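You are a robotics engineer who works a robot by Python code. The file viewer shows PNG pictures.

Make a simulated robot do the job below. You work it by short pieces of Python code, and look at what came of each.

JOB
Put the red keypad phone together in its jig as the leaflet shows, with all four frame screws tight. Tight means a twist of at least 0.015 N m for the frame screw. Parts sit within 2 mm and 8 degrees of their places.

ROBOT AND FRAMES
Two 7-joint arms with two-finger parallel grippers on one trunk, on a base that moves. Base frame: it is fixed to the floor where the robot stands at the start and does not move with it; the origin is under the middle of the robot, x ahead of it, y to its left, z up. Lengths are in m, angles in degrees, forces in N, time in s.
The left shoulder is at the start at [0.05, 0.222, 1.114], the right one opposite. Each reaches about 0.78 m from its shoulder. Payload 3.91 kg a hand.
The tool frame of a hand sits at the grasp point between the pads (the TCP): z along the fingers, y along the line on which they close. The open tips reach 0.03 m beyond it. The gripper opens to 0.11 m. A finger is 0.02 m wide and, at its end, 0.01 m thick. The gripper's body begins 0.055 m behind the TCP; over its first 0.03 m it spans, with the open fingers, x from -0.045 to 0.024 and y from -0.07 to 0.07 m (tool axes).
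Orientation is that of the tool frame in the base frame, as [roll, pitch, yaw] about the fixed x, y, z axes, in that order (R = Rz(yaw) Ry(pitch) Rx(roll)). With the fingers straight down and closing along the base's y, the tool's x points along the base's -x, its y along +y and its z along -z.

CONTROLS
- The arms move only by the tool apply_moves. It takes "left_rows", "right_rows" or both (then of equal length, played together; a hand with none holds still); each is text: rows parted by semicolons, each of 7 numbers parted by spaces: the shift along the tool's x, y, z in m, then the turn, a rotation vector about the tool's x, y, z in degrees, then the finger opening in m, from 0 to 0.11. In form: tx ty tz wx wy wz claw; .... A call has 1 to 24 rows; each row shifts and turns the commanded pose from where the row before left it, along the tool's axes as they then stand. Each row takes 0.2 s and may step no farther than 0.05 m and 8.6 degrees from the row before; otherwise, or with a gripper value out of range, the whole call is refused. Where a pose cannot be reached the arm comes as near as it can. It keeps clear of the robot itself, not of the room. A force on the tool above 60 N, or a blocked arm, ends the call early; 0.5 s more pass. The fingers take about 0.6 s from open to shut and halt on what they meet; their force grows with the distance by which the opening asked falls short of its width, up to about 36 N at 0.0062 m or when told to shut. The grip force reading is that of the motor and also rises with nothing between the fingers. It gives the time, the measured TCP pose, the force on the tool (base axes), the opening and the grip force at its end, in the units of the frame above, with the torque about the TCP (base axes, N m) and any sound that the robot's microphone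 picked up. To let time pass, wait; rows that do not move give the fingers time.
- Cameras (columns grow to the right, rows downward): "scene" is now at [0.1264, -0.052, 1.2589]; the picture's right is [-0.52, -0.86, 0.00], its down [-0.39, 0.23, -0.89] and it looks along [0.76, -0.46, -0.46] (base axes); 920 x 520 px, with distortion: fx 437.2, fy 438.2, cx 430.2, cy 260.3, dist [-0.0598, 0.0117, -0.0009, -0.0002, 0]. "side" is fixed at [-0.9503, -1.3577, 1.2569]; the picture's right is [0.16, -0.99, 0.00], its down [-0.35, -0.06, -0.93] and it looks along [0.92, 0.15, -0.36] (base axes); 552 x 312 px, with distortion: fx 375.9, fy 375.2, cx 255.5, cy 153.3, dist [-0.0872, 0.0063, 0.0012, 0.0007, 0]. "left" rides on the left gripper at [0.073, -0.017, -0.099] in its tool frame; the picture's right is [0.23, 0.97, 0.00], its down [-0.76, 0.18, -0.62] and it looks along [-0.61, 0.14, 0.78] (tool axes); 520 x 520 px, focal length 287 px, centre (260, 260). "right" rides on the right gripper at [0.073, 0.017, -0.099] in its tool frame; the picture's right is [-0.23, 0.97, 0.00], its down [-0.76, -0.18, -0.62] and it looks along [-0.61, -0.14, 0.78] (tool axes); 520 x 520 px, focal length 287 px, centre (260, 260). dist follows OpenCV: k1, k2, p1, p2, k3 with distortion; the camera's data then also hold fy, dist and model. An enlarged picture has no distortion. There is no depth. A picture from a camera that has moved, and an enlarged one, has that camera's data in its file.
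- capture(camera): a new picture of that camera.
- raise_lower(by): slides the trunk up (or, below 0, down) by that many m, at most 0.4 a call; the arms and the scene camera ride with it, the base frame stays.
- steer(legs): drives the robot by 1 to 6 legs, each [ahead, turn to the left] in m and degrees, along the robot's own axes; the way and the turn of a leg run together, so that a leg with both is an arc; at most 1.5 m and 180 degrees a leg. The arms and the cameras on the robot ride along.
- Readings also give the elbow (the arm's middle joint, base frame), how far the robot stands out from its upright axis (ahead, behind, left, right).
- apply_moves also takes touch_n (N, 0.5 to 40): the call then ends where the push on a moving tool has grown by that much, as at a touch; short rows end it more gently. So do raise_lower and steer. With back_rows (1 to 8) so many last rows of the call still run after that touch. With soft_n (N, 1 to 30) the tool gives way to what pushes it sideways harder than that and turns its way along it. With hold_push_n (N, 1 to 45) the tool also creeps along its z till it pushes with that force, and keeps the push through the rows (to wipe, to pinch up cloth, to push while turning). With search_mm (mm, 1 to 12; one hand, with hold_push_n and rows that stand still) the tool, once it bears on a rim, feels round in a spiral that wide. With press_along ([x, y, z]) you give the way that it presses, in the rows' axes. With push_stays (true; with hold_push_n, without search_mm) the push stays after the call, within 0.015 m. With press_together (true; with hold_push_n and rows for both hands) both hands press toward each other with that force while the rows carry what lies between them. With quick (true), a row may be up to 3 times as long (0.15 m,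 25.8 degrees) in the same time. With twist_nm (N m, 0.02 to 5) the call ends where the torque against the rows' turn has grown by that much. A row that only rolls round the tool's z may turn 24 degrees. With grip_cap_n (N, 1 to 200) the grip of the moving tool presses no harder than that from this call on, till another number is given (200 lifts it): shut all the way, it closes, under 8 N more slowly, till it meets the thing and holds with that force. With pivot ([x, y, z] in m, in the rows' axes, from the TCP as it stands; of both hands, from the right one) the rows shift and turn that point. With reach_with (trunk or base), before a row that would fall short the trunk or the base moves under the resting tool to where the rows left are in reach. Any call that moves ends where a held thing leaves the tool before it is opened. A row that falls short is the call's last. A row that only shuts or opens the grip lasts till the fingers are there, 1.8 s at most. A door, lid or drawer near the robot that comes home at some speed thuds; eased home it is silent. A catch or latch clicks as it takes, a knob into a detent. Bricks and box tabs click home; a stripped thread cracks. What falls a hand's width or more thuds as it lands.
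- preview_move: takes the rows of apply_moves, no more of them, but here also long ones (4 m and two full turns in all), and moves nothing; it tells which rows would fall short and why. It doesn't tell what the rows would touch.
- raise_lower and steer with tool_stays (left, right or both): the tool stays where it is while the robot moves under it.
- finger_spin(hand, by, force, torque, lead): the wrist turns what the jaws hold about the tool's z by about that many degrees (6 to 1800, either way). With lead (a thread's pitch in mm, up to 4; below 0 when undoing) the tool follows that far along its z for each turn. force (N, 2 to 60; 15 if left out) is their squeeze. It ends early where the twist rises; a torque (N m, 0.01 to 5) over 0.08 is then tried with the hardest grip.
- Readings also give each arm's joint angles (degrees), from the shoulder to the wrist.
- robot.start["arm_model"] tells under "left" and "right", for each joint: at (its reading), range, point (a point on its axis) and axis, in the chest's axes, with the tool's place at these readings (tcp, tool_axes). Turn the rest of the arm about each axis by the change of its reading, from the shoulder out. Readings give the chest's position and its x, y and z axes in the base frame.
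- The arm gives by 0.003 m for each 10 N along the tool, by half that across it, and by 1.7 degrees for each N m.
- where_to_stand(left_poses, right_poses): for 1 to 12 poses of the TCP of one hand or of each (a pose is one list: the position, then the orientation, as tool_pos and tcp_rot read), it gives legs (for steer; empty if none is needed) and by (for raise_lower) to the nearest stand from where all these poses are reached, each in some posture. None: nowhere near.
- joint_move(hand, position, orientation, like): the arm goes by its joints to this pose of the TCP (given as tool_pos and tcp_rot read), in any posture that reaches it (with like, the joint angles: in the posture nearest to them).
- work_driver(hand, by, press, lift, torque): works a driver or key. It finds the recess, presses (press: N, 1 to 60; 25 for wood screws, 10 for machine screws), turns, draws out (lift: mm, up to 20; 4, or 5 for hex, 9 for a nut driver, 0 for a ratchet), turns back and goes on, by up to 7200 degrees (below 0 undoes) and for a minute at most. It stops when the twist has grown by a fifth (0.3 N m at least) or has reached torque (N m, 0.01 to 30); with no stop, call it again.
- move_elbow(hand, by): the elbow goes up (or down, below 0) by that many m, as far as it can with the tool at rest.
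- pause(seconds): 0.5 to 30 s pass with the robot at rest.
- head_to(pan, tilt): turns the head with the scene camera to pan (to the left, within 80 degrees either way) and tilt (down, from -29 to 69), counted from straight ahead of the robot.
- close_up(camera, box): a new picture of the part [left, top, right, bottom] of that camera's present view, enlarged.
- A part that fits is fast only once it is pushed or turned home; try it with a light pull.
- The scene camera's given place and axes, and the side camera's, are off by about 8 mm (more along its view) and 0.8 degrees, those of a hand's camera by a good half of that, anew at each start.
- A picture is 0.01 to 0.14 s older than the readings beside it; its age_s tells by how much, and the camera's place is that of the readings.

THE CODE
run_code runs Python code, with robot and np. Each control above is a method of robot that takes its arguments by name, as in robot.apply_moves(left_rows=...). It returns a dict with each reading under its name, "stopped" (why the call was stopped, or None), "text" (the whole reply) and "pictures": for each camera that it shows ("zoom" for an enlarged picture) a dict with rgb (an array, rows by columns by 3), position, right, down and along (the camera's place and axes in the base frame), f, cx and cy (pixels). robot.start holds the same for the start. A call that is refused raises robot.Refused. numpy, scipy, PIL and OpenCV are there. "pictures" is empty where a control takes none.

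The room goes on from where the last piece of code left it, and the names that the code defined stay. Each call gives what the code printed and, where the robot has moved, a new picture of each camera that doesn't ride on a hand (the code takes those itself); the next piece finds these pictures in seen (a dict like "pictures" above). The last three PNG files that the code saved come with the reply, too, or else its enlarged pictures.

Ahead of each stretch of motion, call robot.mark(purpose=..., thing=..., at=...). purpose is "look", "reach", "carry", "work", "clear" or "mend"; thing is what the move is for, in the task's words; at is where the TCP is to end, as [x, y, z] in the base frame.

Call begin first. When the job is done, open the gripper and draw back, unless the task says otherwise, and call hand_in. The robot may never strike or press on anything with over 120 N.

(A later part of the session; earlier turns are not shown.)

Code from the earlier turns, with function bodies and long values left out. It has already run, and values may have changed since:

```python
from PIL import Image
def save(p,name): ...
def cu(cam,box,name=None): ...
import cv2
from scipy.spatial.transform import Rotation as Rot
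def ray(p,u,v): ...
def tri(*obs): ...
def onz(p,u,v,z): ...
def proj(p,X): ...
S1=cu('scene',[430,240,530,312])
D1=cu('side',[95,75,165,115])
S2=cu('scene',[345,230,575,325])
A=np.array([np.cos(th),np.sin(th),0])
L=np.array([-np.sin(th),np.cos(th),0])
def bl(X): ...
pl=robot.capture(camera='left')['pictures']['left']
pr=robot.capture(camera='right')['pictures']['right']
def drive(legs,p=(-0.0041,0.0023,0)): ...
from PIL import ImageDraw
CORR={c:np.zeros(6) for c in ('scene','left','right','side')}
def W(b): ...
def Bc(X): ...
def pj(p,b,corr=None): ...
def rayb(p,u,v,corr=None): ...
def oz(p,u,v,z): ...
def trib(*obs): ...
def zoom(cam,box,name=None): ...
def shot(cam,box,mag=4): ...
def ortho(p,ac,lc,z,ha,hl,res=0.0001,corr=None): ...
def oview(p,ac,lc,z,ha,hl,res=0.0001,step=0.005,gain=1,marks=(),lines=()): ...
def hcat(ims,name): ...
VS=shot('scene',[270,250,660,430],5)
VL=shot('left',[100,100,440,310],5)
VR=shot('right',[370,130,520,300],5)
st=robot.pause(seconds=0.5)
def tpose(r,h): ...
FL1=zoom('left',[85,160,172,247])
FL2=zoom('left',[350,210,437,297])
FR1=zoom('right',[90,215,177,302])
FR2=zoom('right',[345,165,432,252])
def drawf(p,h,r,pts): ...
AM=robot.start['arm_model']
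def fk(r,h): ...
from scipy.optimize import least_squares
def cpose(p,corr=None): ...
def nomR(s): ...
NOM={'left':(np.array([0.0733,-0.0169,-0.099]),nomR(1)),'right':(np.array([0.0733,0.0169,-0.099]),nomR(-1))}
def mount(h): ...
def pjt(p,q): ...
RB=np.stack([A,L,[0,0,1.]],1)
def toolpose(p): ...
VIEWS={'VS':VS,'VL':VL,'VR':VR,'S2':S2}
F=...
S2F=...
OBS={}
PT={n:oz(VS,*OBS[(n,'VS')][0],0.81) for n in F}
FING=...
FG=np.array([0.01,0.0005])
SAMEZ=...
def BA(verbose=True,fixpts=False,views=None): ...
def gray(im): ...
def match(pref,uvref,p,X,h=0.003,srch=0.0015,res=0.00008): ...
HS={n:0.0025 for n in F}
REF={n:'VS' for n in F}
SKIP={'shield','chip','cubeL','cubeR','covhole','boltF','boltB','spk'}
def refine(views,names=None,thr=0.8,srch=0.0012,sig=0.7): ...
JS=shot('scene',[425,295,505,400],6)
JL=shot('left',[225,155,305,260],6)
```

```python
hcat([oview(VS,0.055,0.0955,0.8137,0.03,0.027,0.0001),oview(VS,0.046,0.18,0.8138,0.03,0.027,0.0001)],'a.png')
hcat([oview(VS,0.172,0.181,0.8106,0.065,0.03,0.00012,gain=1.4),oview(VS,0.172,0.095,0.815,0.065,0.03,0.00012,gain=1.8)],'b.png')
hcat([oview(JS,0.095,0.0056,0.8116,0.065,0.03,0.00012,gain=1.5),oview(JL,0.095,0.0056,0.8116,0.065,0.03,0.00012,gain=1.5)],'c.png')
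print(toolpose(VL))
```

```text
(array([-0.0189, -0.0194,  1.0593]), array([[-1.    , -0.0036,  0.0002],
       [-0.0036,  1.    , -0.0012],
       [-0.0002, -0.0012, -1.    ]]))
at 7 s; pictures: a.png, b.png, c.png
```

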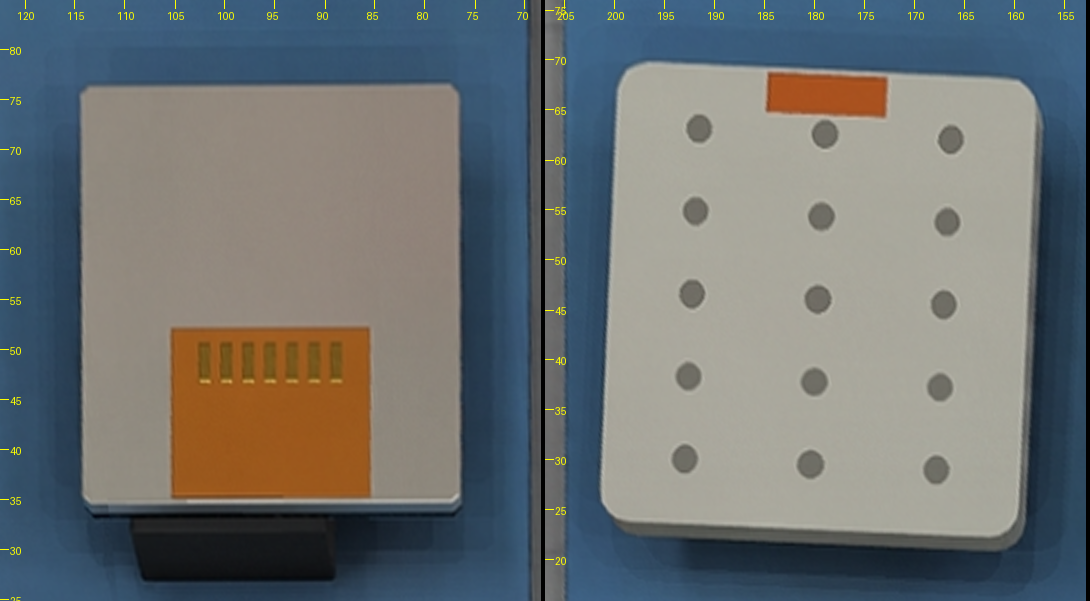

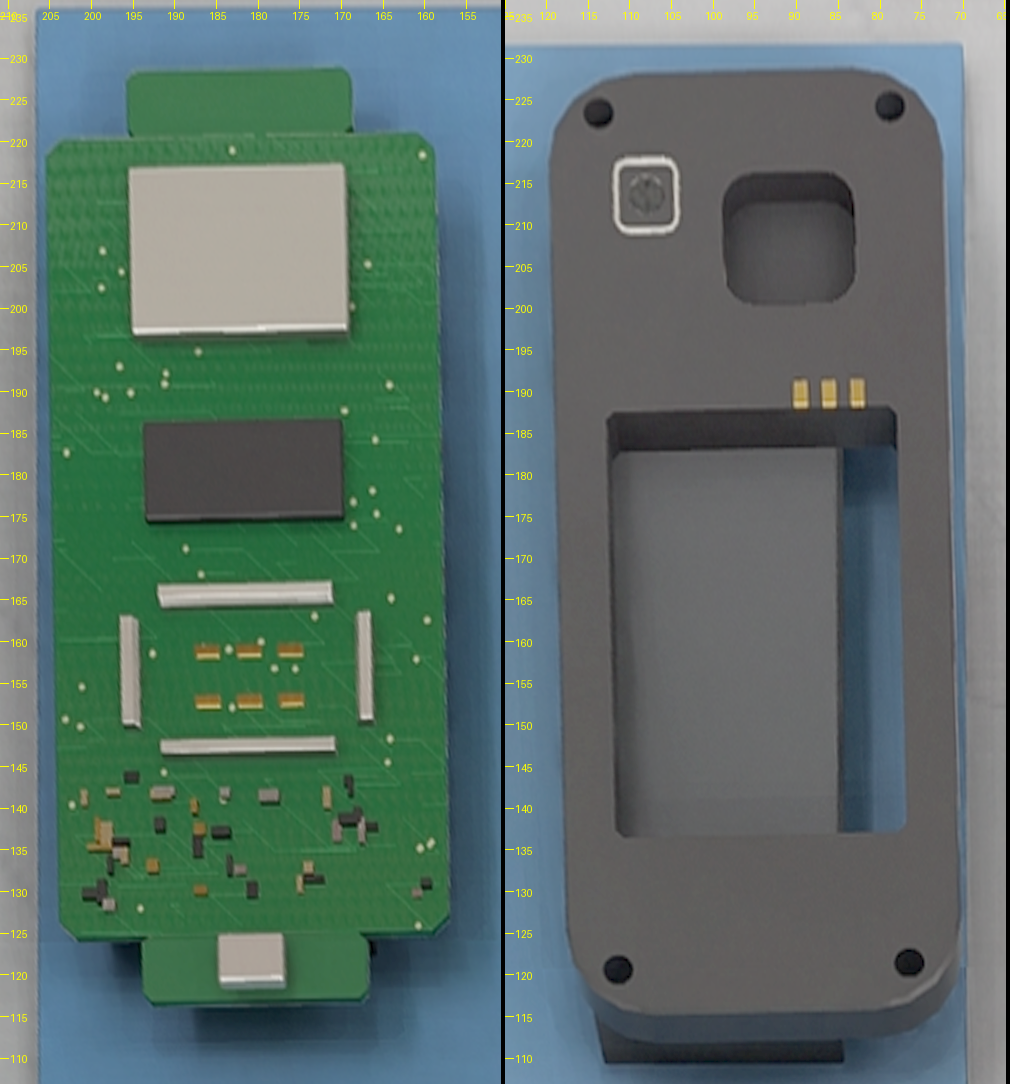

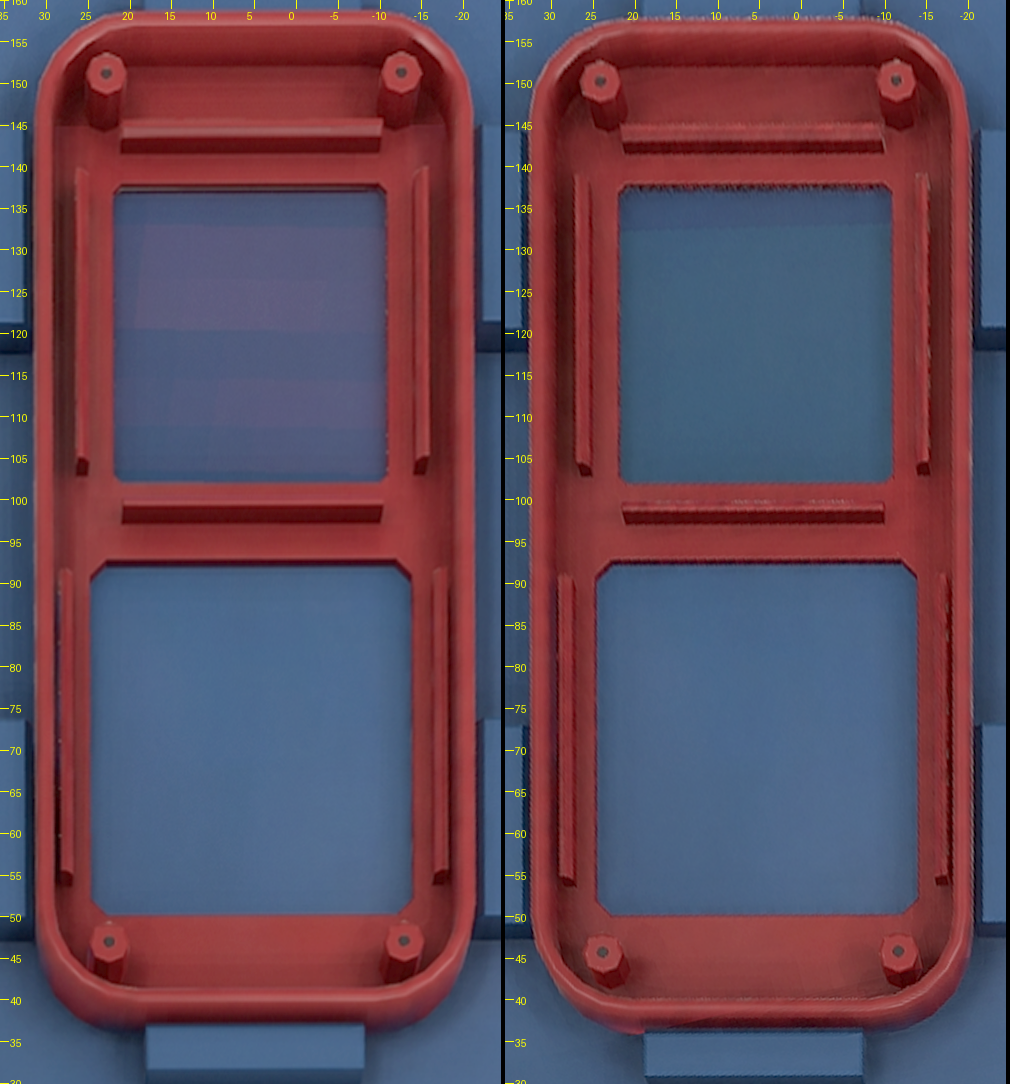

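```python
from scipy.spatial.transform import Slerp
R0=np.diag([-1.,1,-1])
def Ry(psi):return Rot.from_euler('z',psi,degrees=True).as_matrix()@R0
def yawof(R):return np.degrees(np.arctan2(-R[0,1],R[1,1]))
CUR={'left':list(toolpose(VL)),'right':list(toolpose(VR))};GR={'left':0.11,'right':0.11}
def rd(r,h):
    o,R=tpose(r,h);return Bc(o),RB.T@R
def curve(P,rad=0.03):
    P=[np.array(p,float) for p in P];out=[P[0]]
    for i in range(1,len(P)-1):
        d0=P[i-1]-P[i];d1=P[i+1]-P[i];n0=np.linalg.norm(d0);n1=np.linalg.norm(d1)
        a=P[i]+d0/n0*min(rad,n0*.5);b=P[i]+d1/n1*min(rad,n1*.5)
        for t in np.linspace(0,1,12):out.append((1-t)**2*a+2*t*(1-t)*P[i]+t*t*b)
    out.append(P[-1]);out=np.array(out);s=np.r_[0,np.cumsum(np.linalg.norm(np.diff(out,axis=0),axis=1))]
    return out,s
def plan(h,pts,R=None,grip=None,n=None,v=0.03,rad=0.03,rf=(0,1),gf=(0,0.8),start=None):
    p0,Ra=start or CUR[h];R=Ra if R is None else R;g0=GR[h];grip=g0 if grip is None else grip
    C,s=curve([p0]+list(pts),rad);ang=np.degrees(Rot.from_matrix(Ra.T@R).magnitude())
    n=n or int(max(2,np.ceil(s[-1]/v+1),np.ceil(ang/5.2/(rf[1]-rf[0]))))
    t=np.arange(1,n+1)/n;u=0.5*t+0.5*(3*t*t-2*t**3)
    sl=Slerp([0,1],Rot.from_matrix([Ra,R]));cl=lambda x,f:np.clip((x-f[0])/(f[1]-f[0]),0,1)
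    return [(np.array([np.interp(x*s[-1],s,C[:,k]) for k in range(3)]),sl(cl(x,rf)).as_matrix(),g0+(grip-g0)*cl(x,gf)) for x in u]
def rows(h,seq,start=None):
    p,R=start or CUR[h];o=[]
    for q,Q,g in seq:
        o.append('%.5f %.5f %.5f %.3f %.3f %.3f %.4f'%(*(R.T@(q-p)),*np.degrees(Rot.from_matrix(R.T@Q).as_rotvec()),g));p,R=q,Q
    return '; '.join(o)
def brief(r,hs):
    for h in hs:
        p,R=rd(r,h);print(h,'t',r['t'],'pos',(p*1000).round(1),'yaw %.1f'%yawof(R),'z',R[:,2].round(3),'F',r[h+'_wrist_force'],r.get(h+'_mean force',''),'w',r[h+'_grip_width'],'gf',r[h+'_grip_force'])
    extra=[l for l in r['text'].split('\n') if not l.startswith(('t:','left_','right_','trunk travel','robot x','stands out','chest','head pan'))]
    print('stopped',r['stopped'],extra,r['robot x, y, heading'],r['chest position'])
def run(left=None,right=None,**kw):
    global LAST
    S={h:s for h,s in(('left',left),('right',right)) if s};n=max(len(s) for s in S.values())
    for h in S:S[h]=S[h]+[S[h][-1]]*(n-len(S[h]))
    r=robot.apply_moves(**{h+'_rows':rows(h,s) for h,s in S.items()},**kw);LAST=r
    for h,s in S.items():
        CUR[h]=[s[-1][0].copy(),s[-1][1].copy()];GR[h]=s[-1][2]
        if r['stopped']:CUR[h]=list(rd(r,h))
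    brief(r,S);return r
def mark(purpose,thing,b):robot.mark(purpose=purpose,thing=thing,at=[round(float(x),4) for x in W(np.array(b))])
T=np.array([0.0556,0.0954,0.8137+0.03+0.022])
seq=plan('left',[T+[0,0,0.05],T],Ry(0.2),0.056)
print(robot.preview_move(left_rows=rows('left',seq))['text'])
mark('reach','display',T-[0,0,.024])
r=run(left=seq);print(r['left_joint angles'],r['left_elbow'])
V=shot('left',[20,40,500,320],4);Image.fromarray(V['rgb']).save('a.png')
```

```text
every row is in reach
left t 9.8 pos [ 56.9  96.6 864.7] yaw 0.2 z [ 0.002 -0.002 -1.   ] F [-0.7, -0.2, 0.2]  w 0.0561 gf 0.1
stopped None ["left joints allow a turn about the tool's z of: [250.0, -110.0]"] [0.3623, -0.2979, -21.4] [0.3641, -0.3009, 1.1143]
[111.3, 15.4, -127.1, 101.4, 107.1, -56.9, 74.2] [0.7733, -0.1518, 1.2096]
at 10 s; pictures: scene, side, a.png
```

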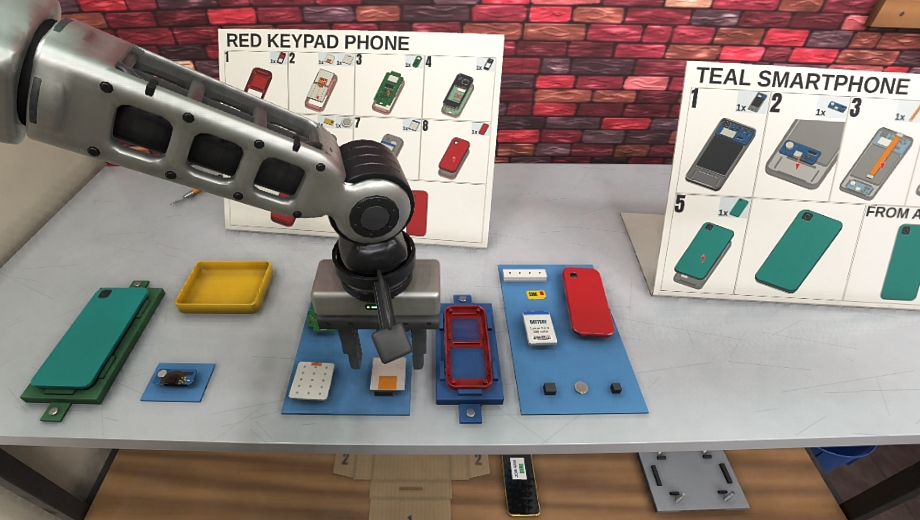

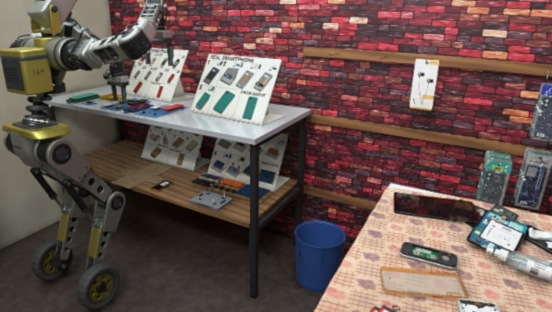

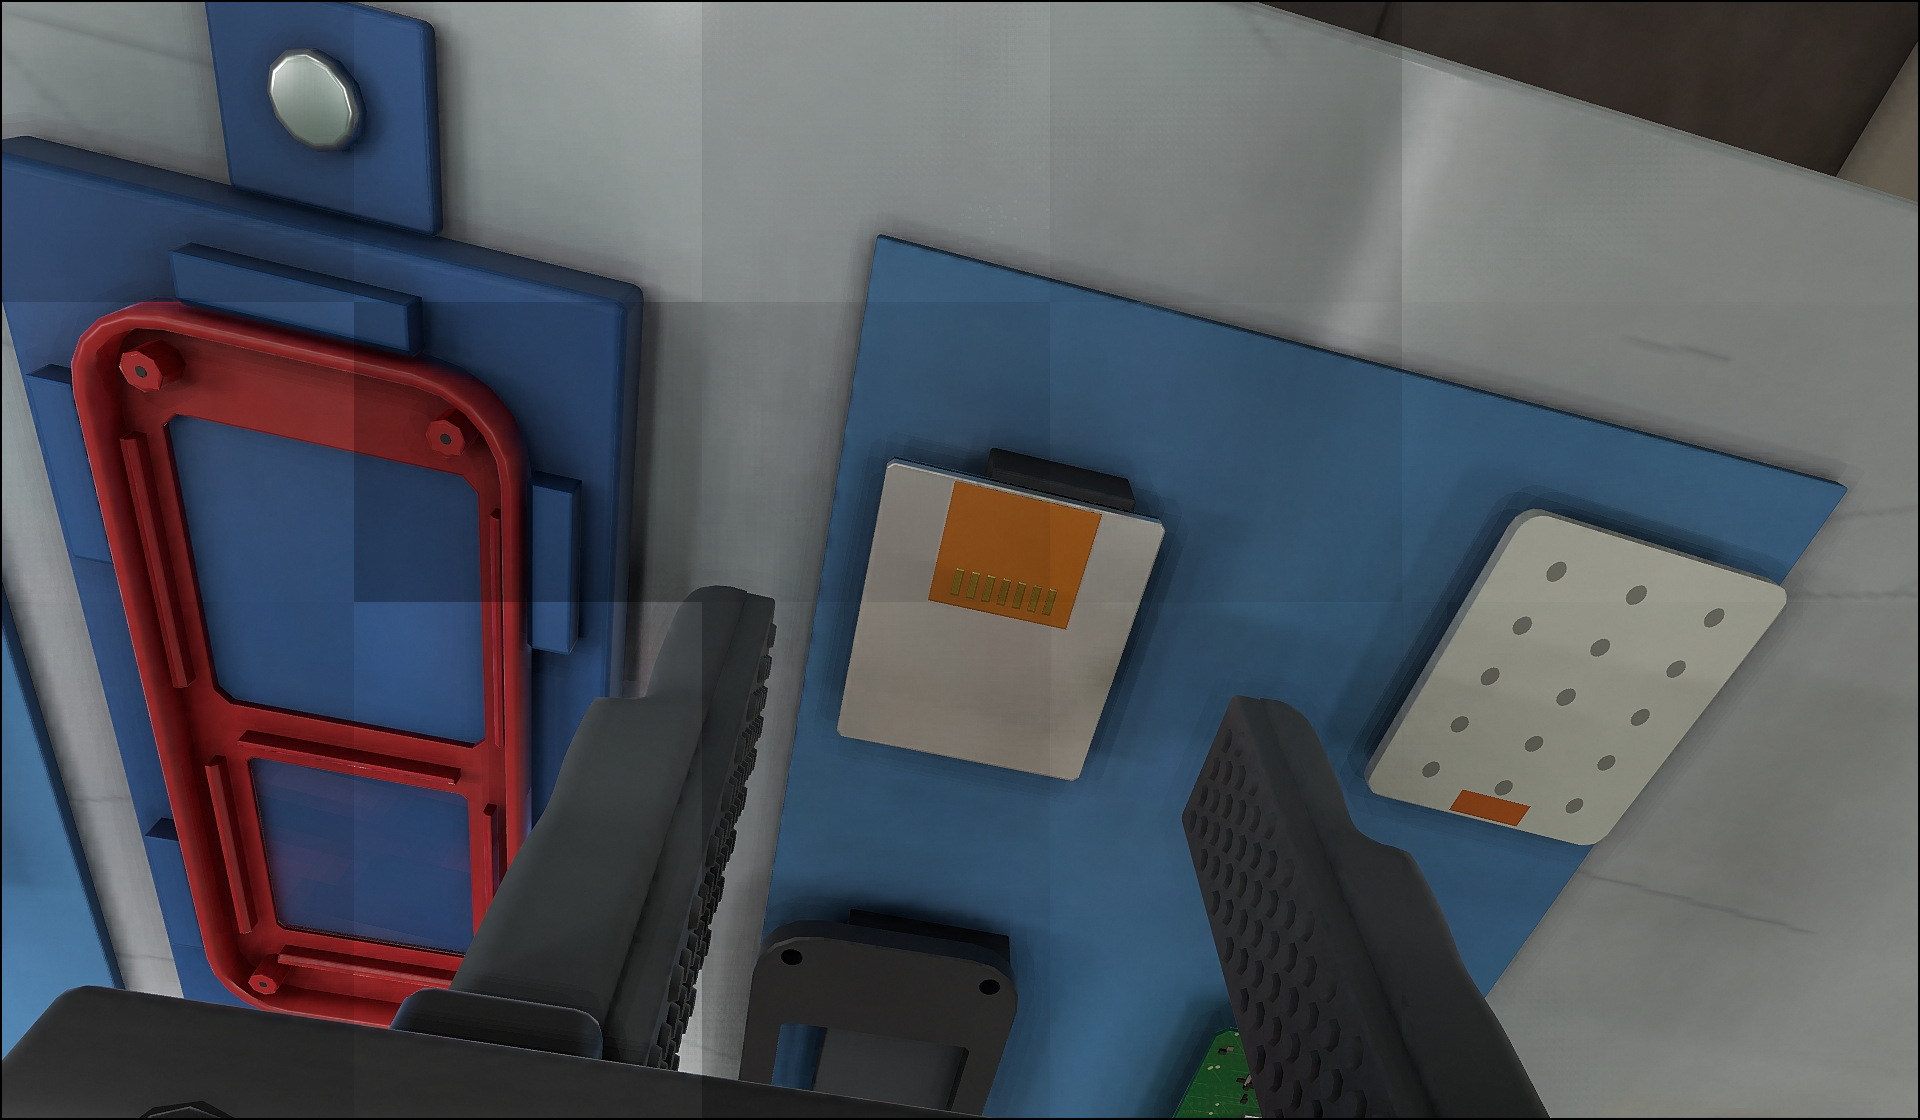

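```python
def addview(name,V,pts={},sig=1.5):
    VIEWS[name]=V;V['e']=np.zeros(6)
    for n,q in pts.items():OBS[(n,name)]=(np.array(q,float),sig)
addview('L1',V,dict(bossFR=(141,372),bossFL=(445,439),bossBR=(263,985),mL_fr=(879,237),mL_fl=(1847,489),keyFL=(1714,618),keyFR=(1556,571),keyBR=(1431,769),keyBL=(1574,806),fFR=(791,957),fFL=(989,987),keyor=(1490,807)))
FING+=[(V,(1,-1),.0561,(776,598)),(V,(1,1),.0561,(1234,694)),(V,(-1,1),.0561,(1180,820))]
BA(False);refine(['L1'],['bossFR','bossFL','bossBR','mL_fr','mL_fl','keyFL','keyFR','keyBR','keyBL','fFR','fFL','keyor','flex'],sig=1.0);BA()
for n in PT:print(n,(PT[n]*1000).round(1),end='; ')
print();print(toolpose(V))
for p,(sx,sy),w,uv in FING:print((pjt(p,[sx*FG[0],sy*(w/2+FG[1]),.03])-uv).round(1),end=' ')
hcat([oview(p,0.055,0.0955,PT['flex'][2],0.035,0.027,0.0001) for p in(VS,V)],'a.png')
hcat([oview(p,0.095,0.0056,PT['bossFL'][2]-.0055,0.065,0.03,0.00012,gain=1.5) for p in(JS,V)],'b.png')
```

```text
L1 12 ['bossFR', 'bossFL', 'bossBR', 'mL_fr', 'mL_fl', 'keyFL', 'keyFR', 'keyBR', 'keyBL', 'fFL', 'keyor', 'flex']
VS 41 rms 0.45 [] e [-0.01 -0.01  0.02] [-0.4  0.2  0.2]
VL 40 rms 0.56 [] e [-0.01  0.03 -0.01] [0.5 0.4 0.8]
VR 10 rms 0.37 [] e [ 0.01 -0.03  0.  ] [-0.4 -0.2 -0.2]
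S2 34 rms 0.56 [] e [-0.01 -0.   -0.02] [ 0.2 -0.4 -0.1]
L1 13 rms 0.63 [] e [ 0.02 -0.01  0.  ] [-0.4 -0.3 -0.4]
scene [-0.85 -0.26 -0.11] [-5.9 -7.8  1.5]
left [0.29 0.07 0.17] [-4.3 -0.5  2.9]
right [ 0.13 -0.33 -0.26] [ 6.2 -1.6 -2. ]
FG [0.01   0.0005]
mL_bl [248.  211.2 799.7]; mL_br [247.9  71.6 799.6]; mL_fl [ 13.1 210.9 799.7]; mL_fr [ 13.7  70.8 799.6]; mR_bl [248.7 -48.9 799.7]; mR_br [ 248.9 -188.9  799.7]; mR_fl [ 13.5 -49.2 799.7]; mR_fr [  13.9 -189.5  799.6]; boltF [ 13.2   5.8 804.8]; boltB [177.4   6.4 804.8]; bossBL [146.7  23.6 817.3]; bossBR [146.8 -11.5 817.3]; bossFL [ 43.5  23.5 817.3]; bossFR [ 43.6 -10.9 817.3]; s1 [221.2 -61.8 809.6]; s2 [221.2 -75.8 809.6]; s3 [221.3 -89.9 809.6]; s4 [ 221.3 -104.   809.6]; simred [ 189.3 -102.3  802.2]; simtxt [187.5 -90.1 801.9]; battxt [128.7 -84.7 815.5]; batbar [104.1 -85.2 815.5]; spk [  43.1 -120.7  804.6]; cubeL [ 39.9 -84.  810.4]; cubeR [  40.6 -159.1  810.2]; flex [ 49.   96.1 813.7]; keyor [ 66.5 179.4 814. ]; keyFL [ 30.2 193.5 814. ]; keyFR [ 28.7 168.5 814.1]; keyBR [ 62. 167. 814.]; keyBL [ 63.1 192.4 814. ]; fBL [224.  114.5 815. ]; fBR [224.4  79.3 815.1]; fFL [120.6 111.9 815.3]; fFR [121.4  77.  815.3]; lens [214.  108.6 815.1]; cont [190.   86.5 815.2]; shield [206.2 182.5 812.1]; chip [180.1 182.2 811.7]; pads [156.1 181.7 810.8]; covhole [ 209.3 -147.6  817.1]; 
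(array([0.0561, 0.0959, 0.8659]), array([[-1.    , -0.0044,  0.0012],
       [-0.0044,  1.    , -0.0007],
       [-0.0012, -0.0007, -1.    ]]))
[-0.3 -1.1] [ 0. -1.] [-0.5  0.4] [-0.1  1.4] [-0.7 -1.1] [1.3 2.9] [0.2 2.1] [-0.  -4.2] [1.  0.1] [ 0.1 -0.4] [-0.2  0.9]
at 10 s; pictures: a.png, b.png
```

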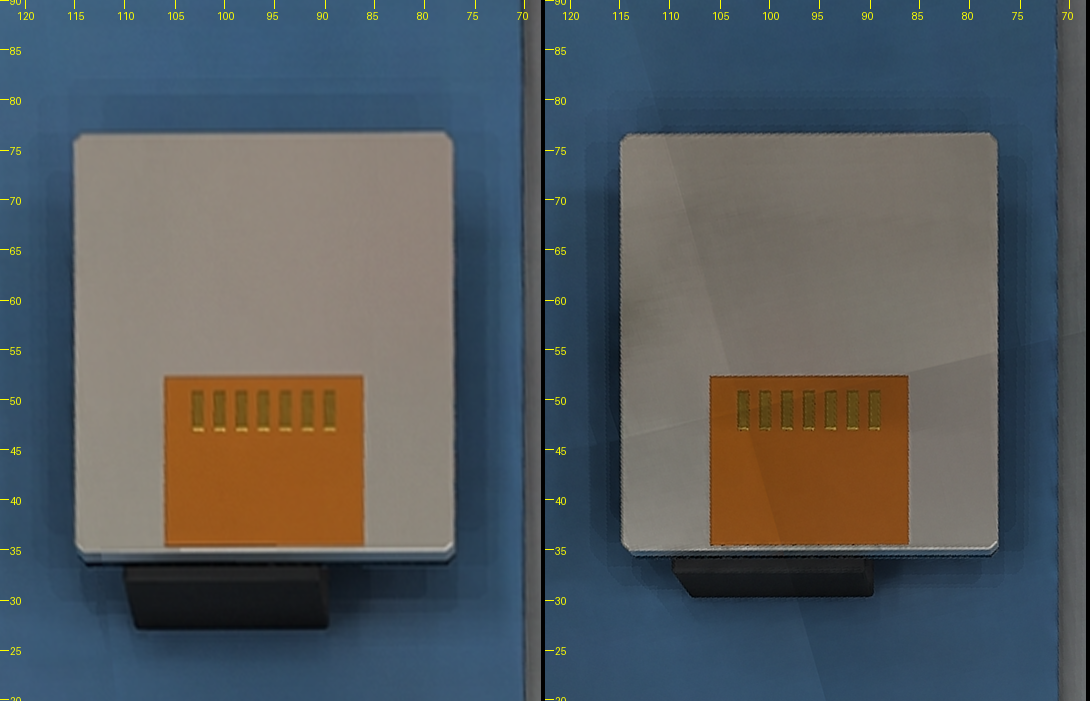

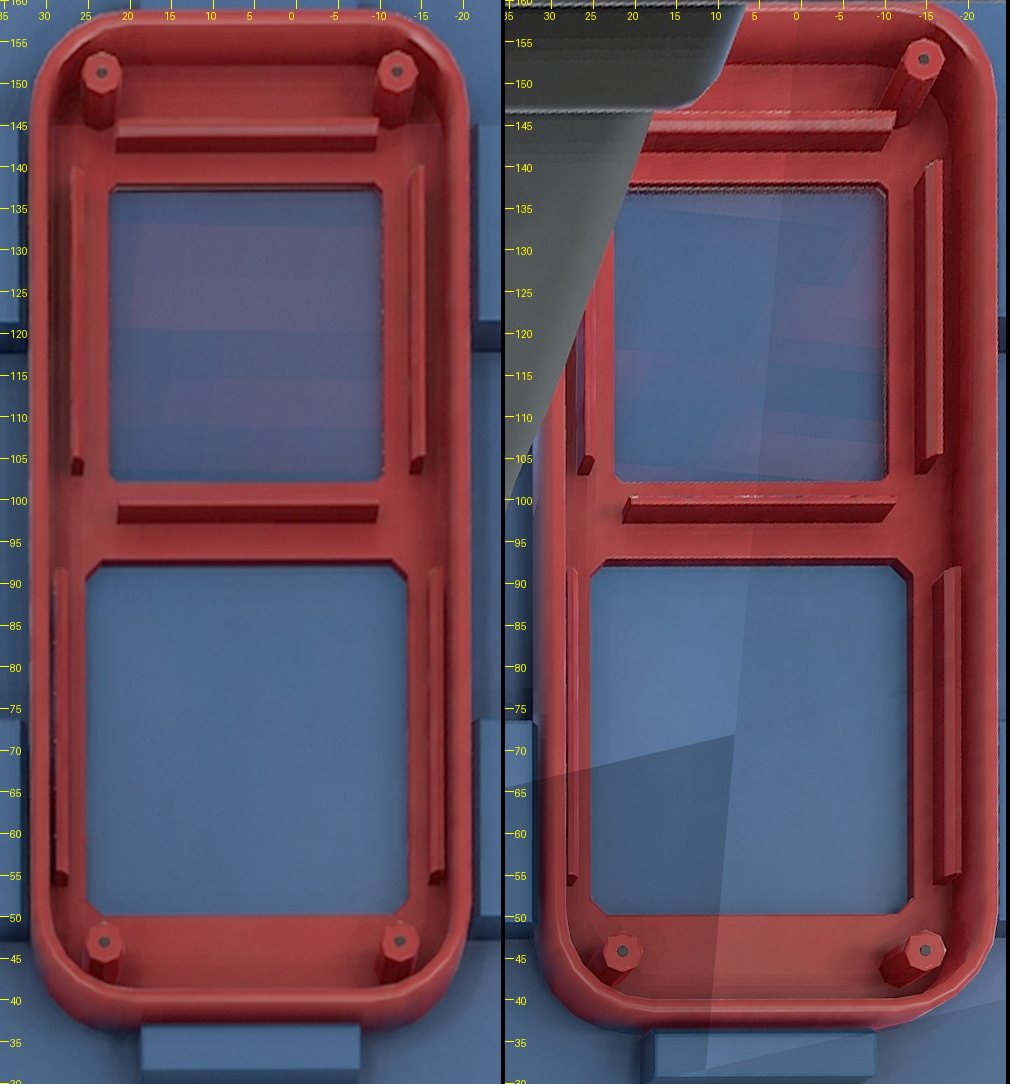

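```python
CUR['left']=list(toolpose(V))
T=np.array([0.0557,0.0960,0.8412])
r=run(left=plan('left',[T],Ry(0.2),0.046,n=4))
V=shot('left',[20,40,500,320],4)
def track(V,name,names,thr=0.8,show=True,srch=0.003):
    addview(name,V)
    # start from the expected pose
    h=V['cam'];p,R=CUR[h];t,Rm=mount(h)
    def f(e):
        V['e']=e;q,Q=toolpose(V);return np.r_[q-p,Rot.from_matrix(Q.T@R).as_rotvec()*.1]
    V['e']=least_squares(f,np.zeros(6),x_scale=.001).x
    for s in (srch,0.0008):
        for k in [k for k in OBS if k[1]==name]:del OBS[k]
        for n in names:
            uv=pj(V,PT[n])
            if not(10<uv[0]<V['rgb'].shape[1]-10 and 10<uv[1]<V['rgb'].shape[0]-10):continue
            ref=REF[n];uv,sc=match(VIEWS[ref],OBS[(n,ref)][0],V,PT[n],HS[n],s)
            if sc>thr:OBS[(n,name)]=(uv,1.0)
        BA(show and s<.001,True,[name])
    q,Q=toolpose(V)
    if show:print([k[0] for k in OBS if k[1]==name],'\ntool',(q*1000).round(2),'yaw %.2f'%yawof(Q),Q[:,2].round(4),'vs aim',((q-p)*1000).round(2))
    return q,Q
for n in ['bossFR','bossFL','bossBR','mL_fr','mL_fl','keyFL','keyFR','keyBR','keyBL','fFL','keyor','flex']:REF[n]='L1'
track(V,'L2',['bossFR','bossFL','bossBR','mL_fr','mL_fl','keyFL','keyFR','keyBR','keyBL','fFL','keyor','flex'])
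Image.fromarray(V['rgb'][400:1000,650:1450]).save('a.png')
zoom('scene',[340,335,440,410],'b.png')
```

```text
left t 11.0 pos [ 56.3  97.5 841. ] yaw 0.1 z [ 0.    -0.002 -1.   ] F [1.0, 0.4, 0.7]  w 0.0459 gf 0.0
stopped None ["left joints allow a turn about the tool's z of: [250.0, -110.0]"] [0.3623, -0.2979, -21.4] [0.3653, -0.2986, 1.1146]
L2 8 rms 0.43 [] e [-0.01 -0.02  0.07] [0.9 0.3 0.2]
FG [0.01   0.0005]
['bossFL', 'mL_fr', 'keyFL', 'keyFR', 'keyBR', 'keyBL', 'keyor', 'flex'] 
tool [ 55.16  96.1  840.79] yaw 0.18 [-0.0003 -0.0003 -1.    ] vs aim [-0.54  0.1  -0.41]
at 11 s; pictures: scene, side, a.png, b.png
```

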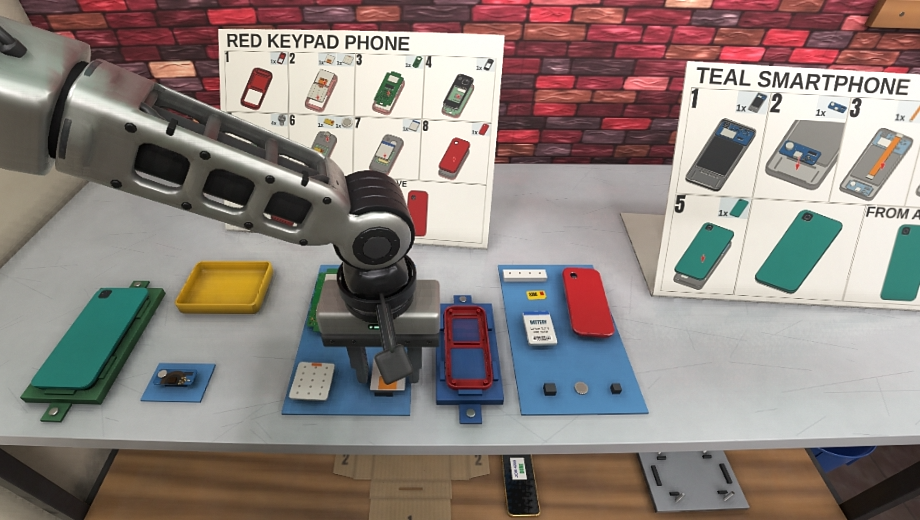

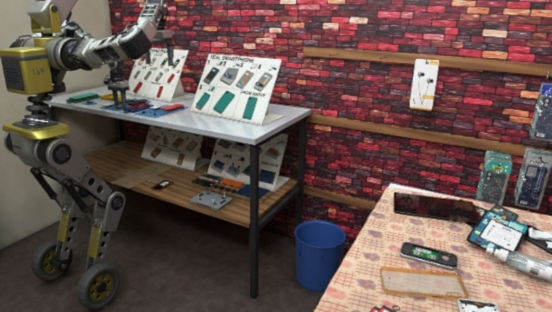

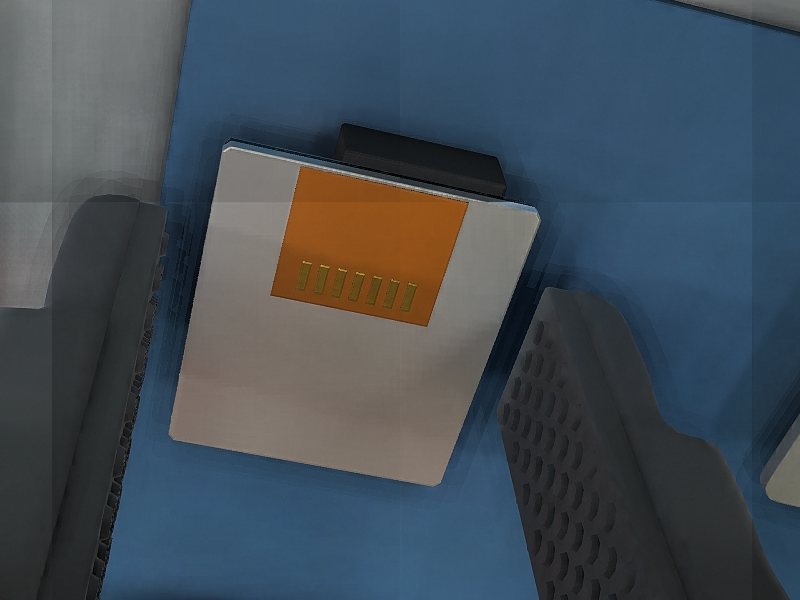

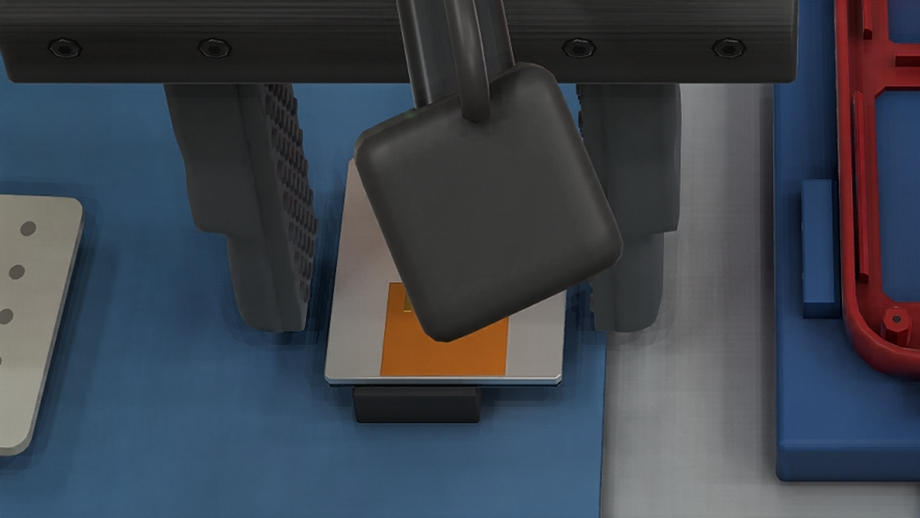

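```python
def grip(h,g,n=1,**kw):
    return run(**{h:[(CUR[h][0],CUR[h][1],g)]*n},**kw)
CUR['left']=list(toolpose(V))
r=grip('left',0.0,grip_cap_n=10)
V=shot('left',[20,40,500,320],4)
track(V,'L3',['bossFR','bossFL','bossBR','mL_fr','mL_fl','keyFL','keyFR','keyBR','keyBL','fFL','keyor'])
Image.fromarray(V['rgb'][400:1000,650:1450]).save('a.png')
oview(V,0.055,0.0955,PT['flex'][2],0.035,0.027,0.0001).save('b.png')
```

```text
left t 11.9 pos [ 56.4  97.4 841.2] yaw 0.2 z [ 0.002 -0.002 -1.   ] F [-0.2, -0.2, -0.2] [-0.04, -0.15, -0.02] w 0.0373 gf 9.4
stopped None ["left joints allow a turn about the tool's z of: [250.0, -110.0]"] [0.3623, -0.2979, -21.4] [0.3651, -0.2988, 1.1146]
L3 7 rms 0.33 [] e [-0.01 -0.    0.07] [0.9 0.5 0.2]
FG [0.01   0.0005]
['bossFL', 'mL_fr', 'keyFL', 'keyFR', 'keyBR', 'keyBL', 'keyor'] 
tool [ 55.37  95.98 841.09] yaw 0.21 [ 0.0006 -0.0002 -1.    ] vs aim [ 0.21 -0.12  0.3 ]
at 12 s; pictures: scene, side, a.png, b.png
```

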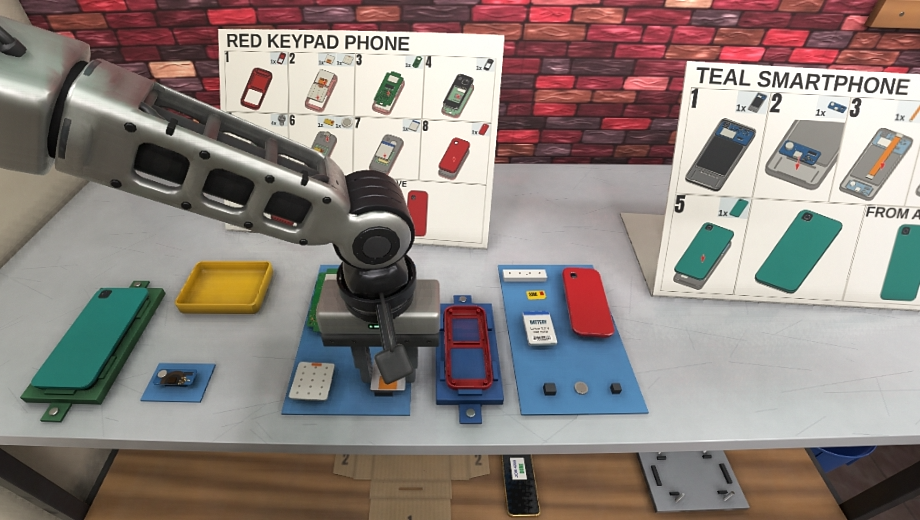

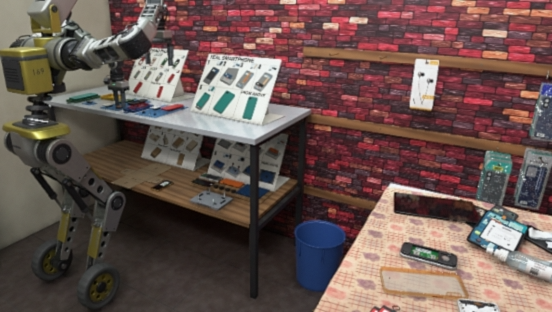

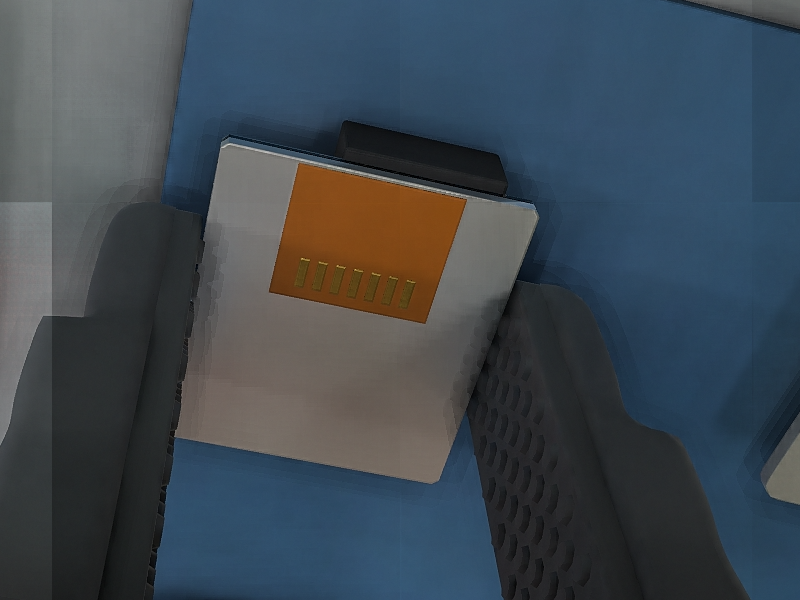

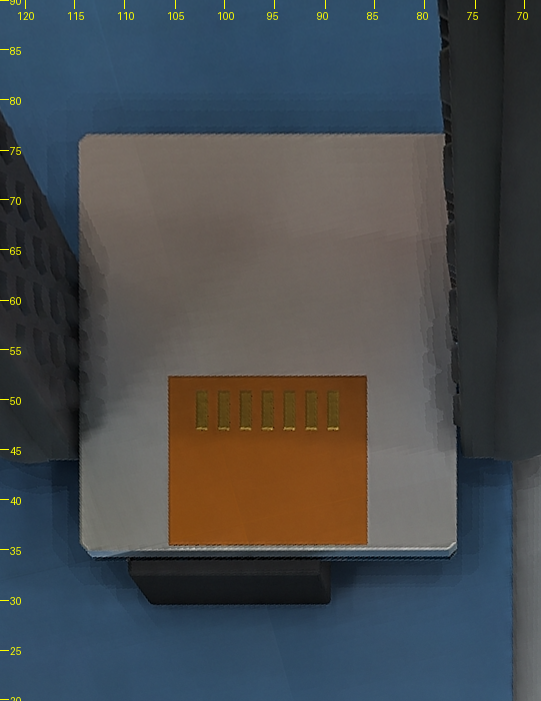

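```python
CUR['left']=list(toolpose(V));V3=V
p0=CUR['left'][0]
T=np.array([0.1198,0.0065,0.854])
mark('carry','display',T-[0,0,.006])
r=run(left=plan('left',[p0+[0,0,0.026],T+[0,0,0.013],T],Ry(0.05),v=0.022,rad=0.02))
V=shot('left',[20,40,500,320],4)
JN=['bossFR','bossFL','bossBR','bossBL','mL_fr','mR_fl','battxt','batbar','fFL','fFR','simred','keyFR','keyBR','keyor']
track(V,'L4',JN)
Image.fromarray(V['rgb']).save('a.png')
```

```text
left t 13.9 pos [121.3   7.  854.1] yaw 0.2 z [ 0.    -0.002 -1.   ] F [0.3, 0.1, -0.5]  w 0.0374 gf 9.2
stopped None ["left joints allow a turn about the tool's z of: [230.0, -120.0]"] [0.3623, -0.2979, -21.4] [0.3652, -0.2988, 1.1148]
L4 3 rms 0.27 [] e [-0.02 -0.02 -0.01] [-0.5  0.8 -0.7]
FG [0.01   0.0005]
['battxt', 'batbar', 'simred'] 
tool [120.68   6.16 853.43] yaw 0.29 [-0.0019  0.0006 -1.    ] vs aim [ 0.88 -0.34 -0.57]
at 14 s; pictures: scene, side, a.png
```

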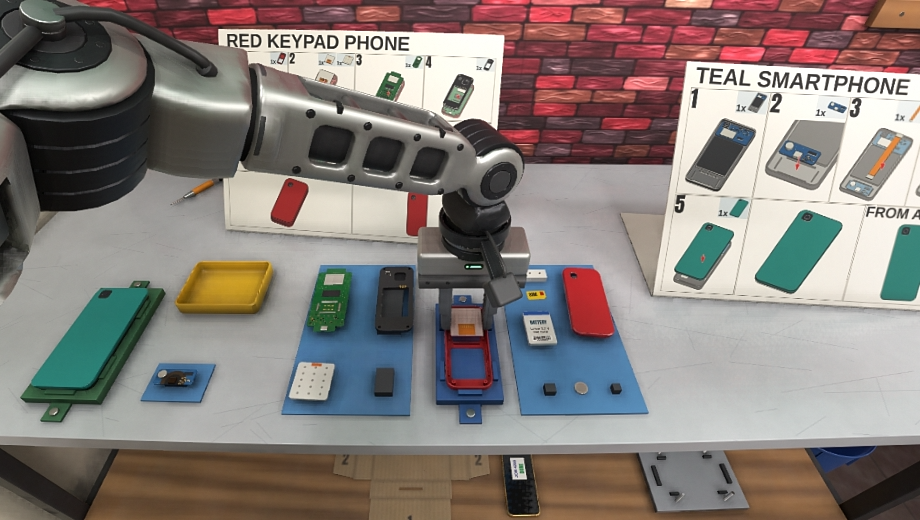

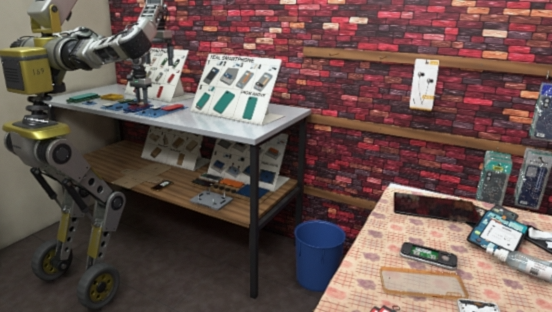

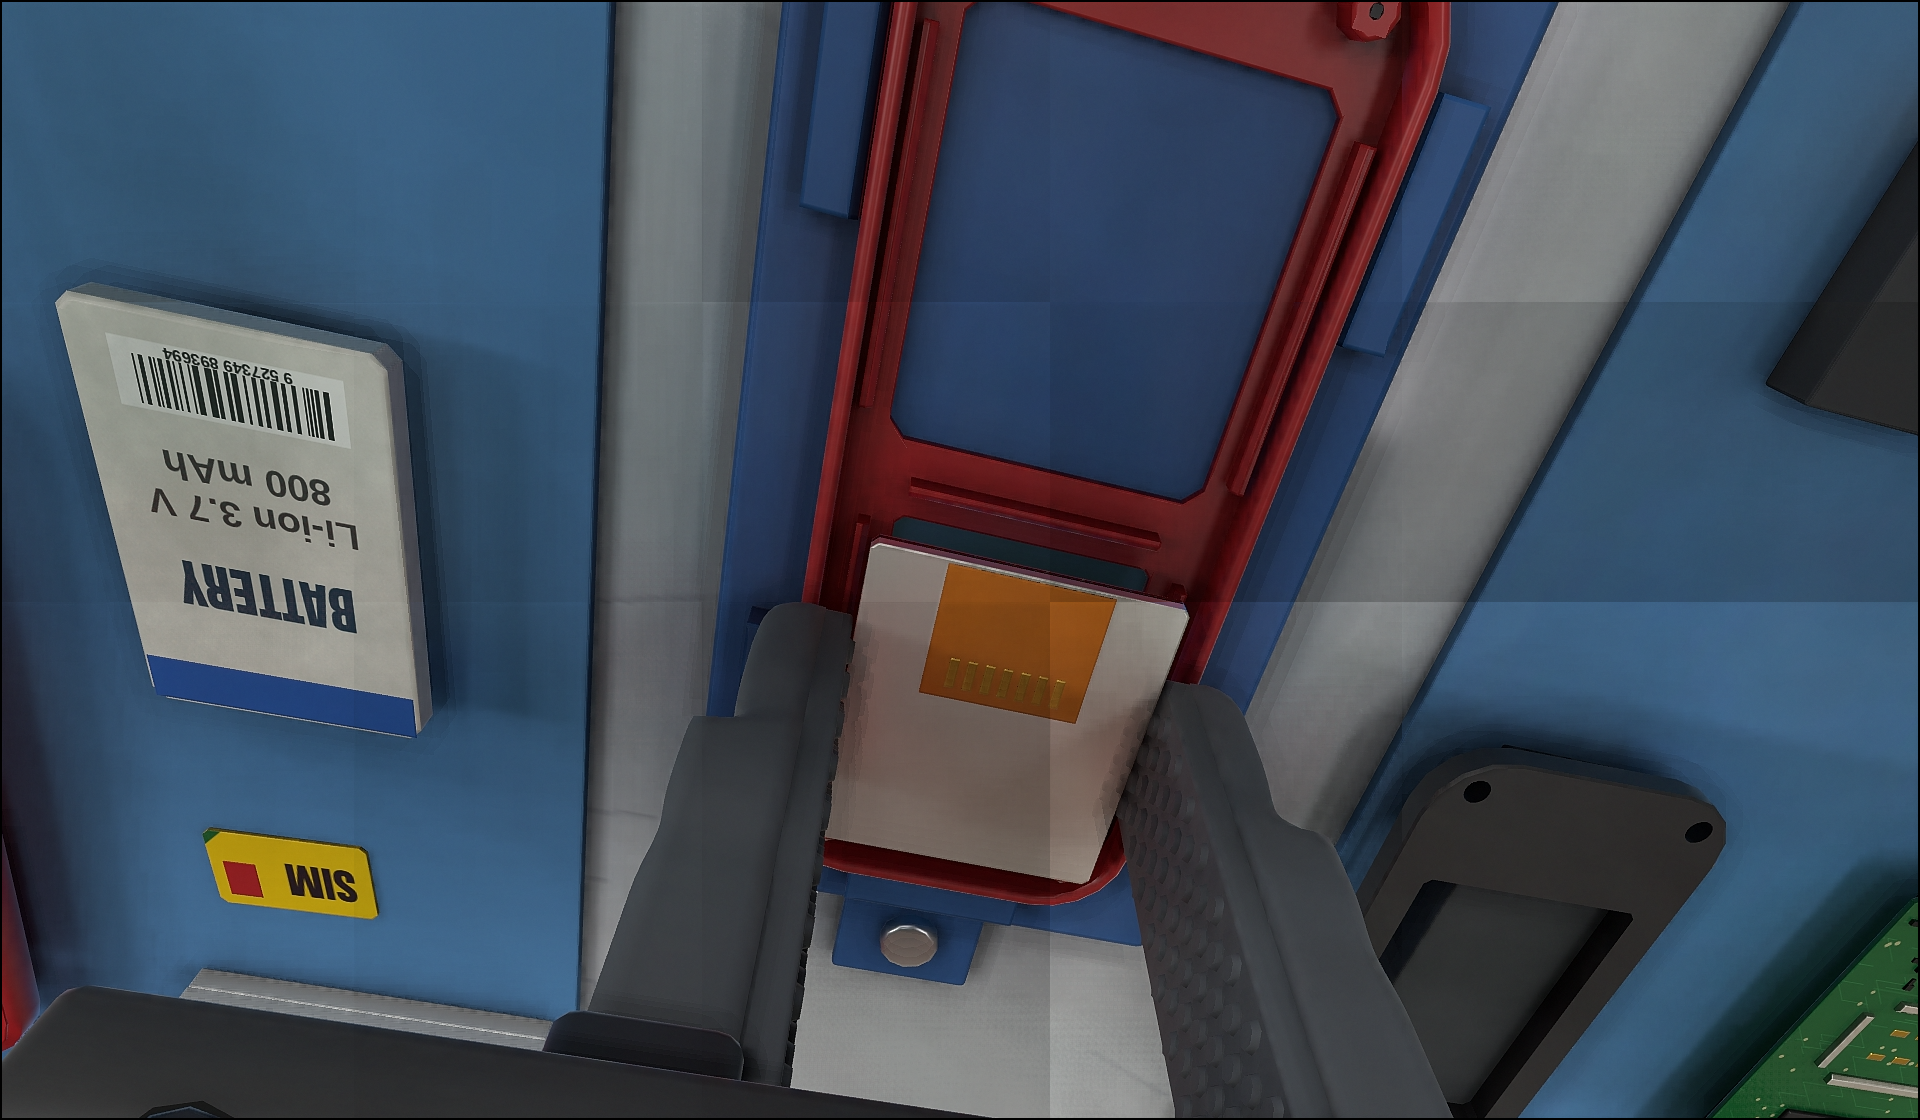

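```python
def wide(h):return shot(h,[0,0,520,330],4)
V=wide('left')
for n in ['fFL','fFR']:HS[n]=0.002
def track(V,name,names,thr=0.75,show=True,srch=0.002,pts={}):
    addview(name,V)
    h=V['cam'];p,R=CUR[h]
    def f(e):
        V['e']=e;q,Q=toolpose(V);return np.r_[q-p,Rot.from_matrix(Q.T@R).as_rotvec()*.1]
    V['e']=least_squares(f,np.zeros(6),x_scale=.001).x
    for s in (srch,0.0008):
        for k in [k for k in OBS if k[1]==name]:del OBS[k]
        for n,q in pts.items():OBS[(n,name)]=(np.array(q,float),1.2)
        for n in names:
            uv=pj(V,PT[n])
            if n in pts or not(10<uv[0]<V['rgb'].shape[1]-10 and 10<uv[1]<V['rgb'].shape[0]-10):continue
            best=(None,thr)
            cand=[v for (m,v) in OBS if m==n and v!=name and v in GOOD]
            for ref in cand:
                uv,sc=match(VIEWS[ref],OBS[(n,ref)][0],V,PT[n],HS[n],s)
                if sc>best[1]:best=(uv,sc)
            if best[0] is not None:OBS[(n,name)]=(best[0],1.0)
        BA(show and s<.001,True,[name])
    q,Q=toolpose(V)
    if show:print([k[0] for k in OBS if k[1]==name],'\ntool',(q*1000).round(2),'yaw %.2f'%yawof(Q),Q[:,2].round(4),'vs aim',((q-p)*1000).round(2))
    return q,Q
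GOOD={'VS','VL','L1'}
track(V,'L4',JN+['simtxt'])
def showobs(name,fn,scale=1):
    V=VIEWS[name];I=Image.fromarray(V['rgb']);d=ImageDraw.Draw(I)
    for (n,v),(uv,s) in OBS.items():
        if v==name:u,w=uv;d.line([(u-6,w),(u+6,w)],fill='cyan');d.line([(u,w-6),(u,w+6)],fill='cyan')
    I.resize((int(I.width*scale),int(I.height*scale)),Image.LANCZOS).save(fn)
showobs('L4','a.png')
hcat([oview(p,0.095,0.006,0.8118,0.065,0.03,0.00012,gain=1.5) for p in(VIEWS['L1'],V)],'b.png')
```

```text
L4 7 rms 0.48 [] e [-0.02 -0.02  0.03] [-0.5  0.9 -0.7]
FG [0.01   0.0005]
['bossFR', 'bossFL', 'battxt', 'batbar', 'fFR', 'simred', 'simtxt'] 
tool [120.72   6.16 853.5 ] yaw 0.26 [-0.002  0.001 -1.   ] vs aim [ 0.92 -0.34 -0.5 ]
at 14 s; pictures: b.png
```

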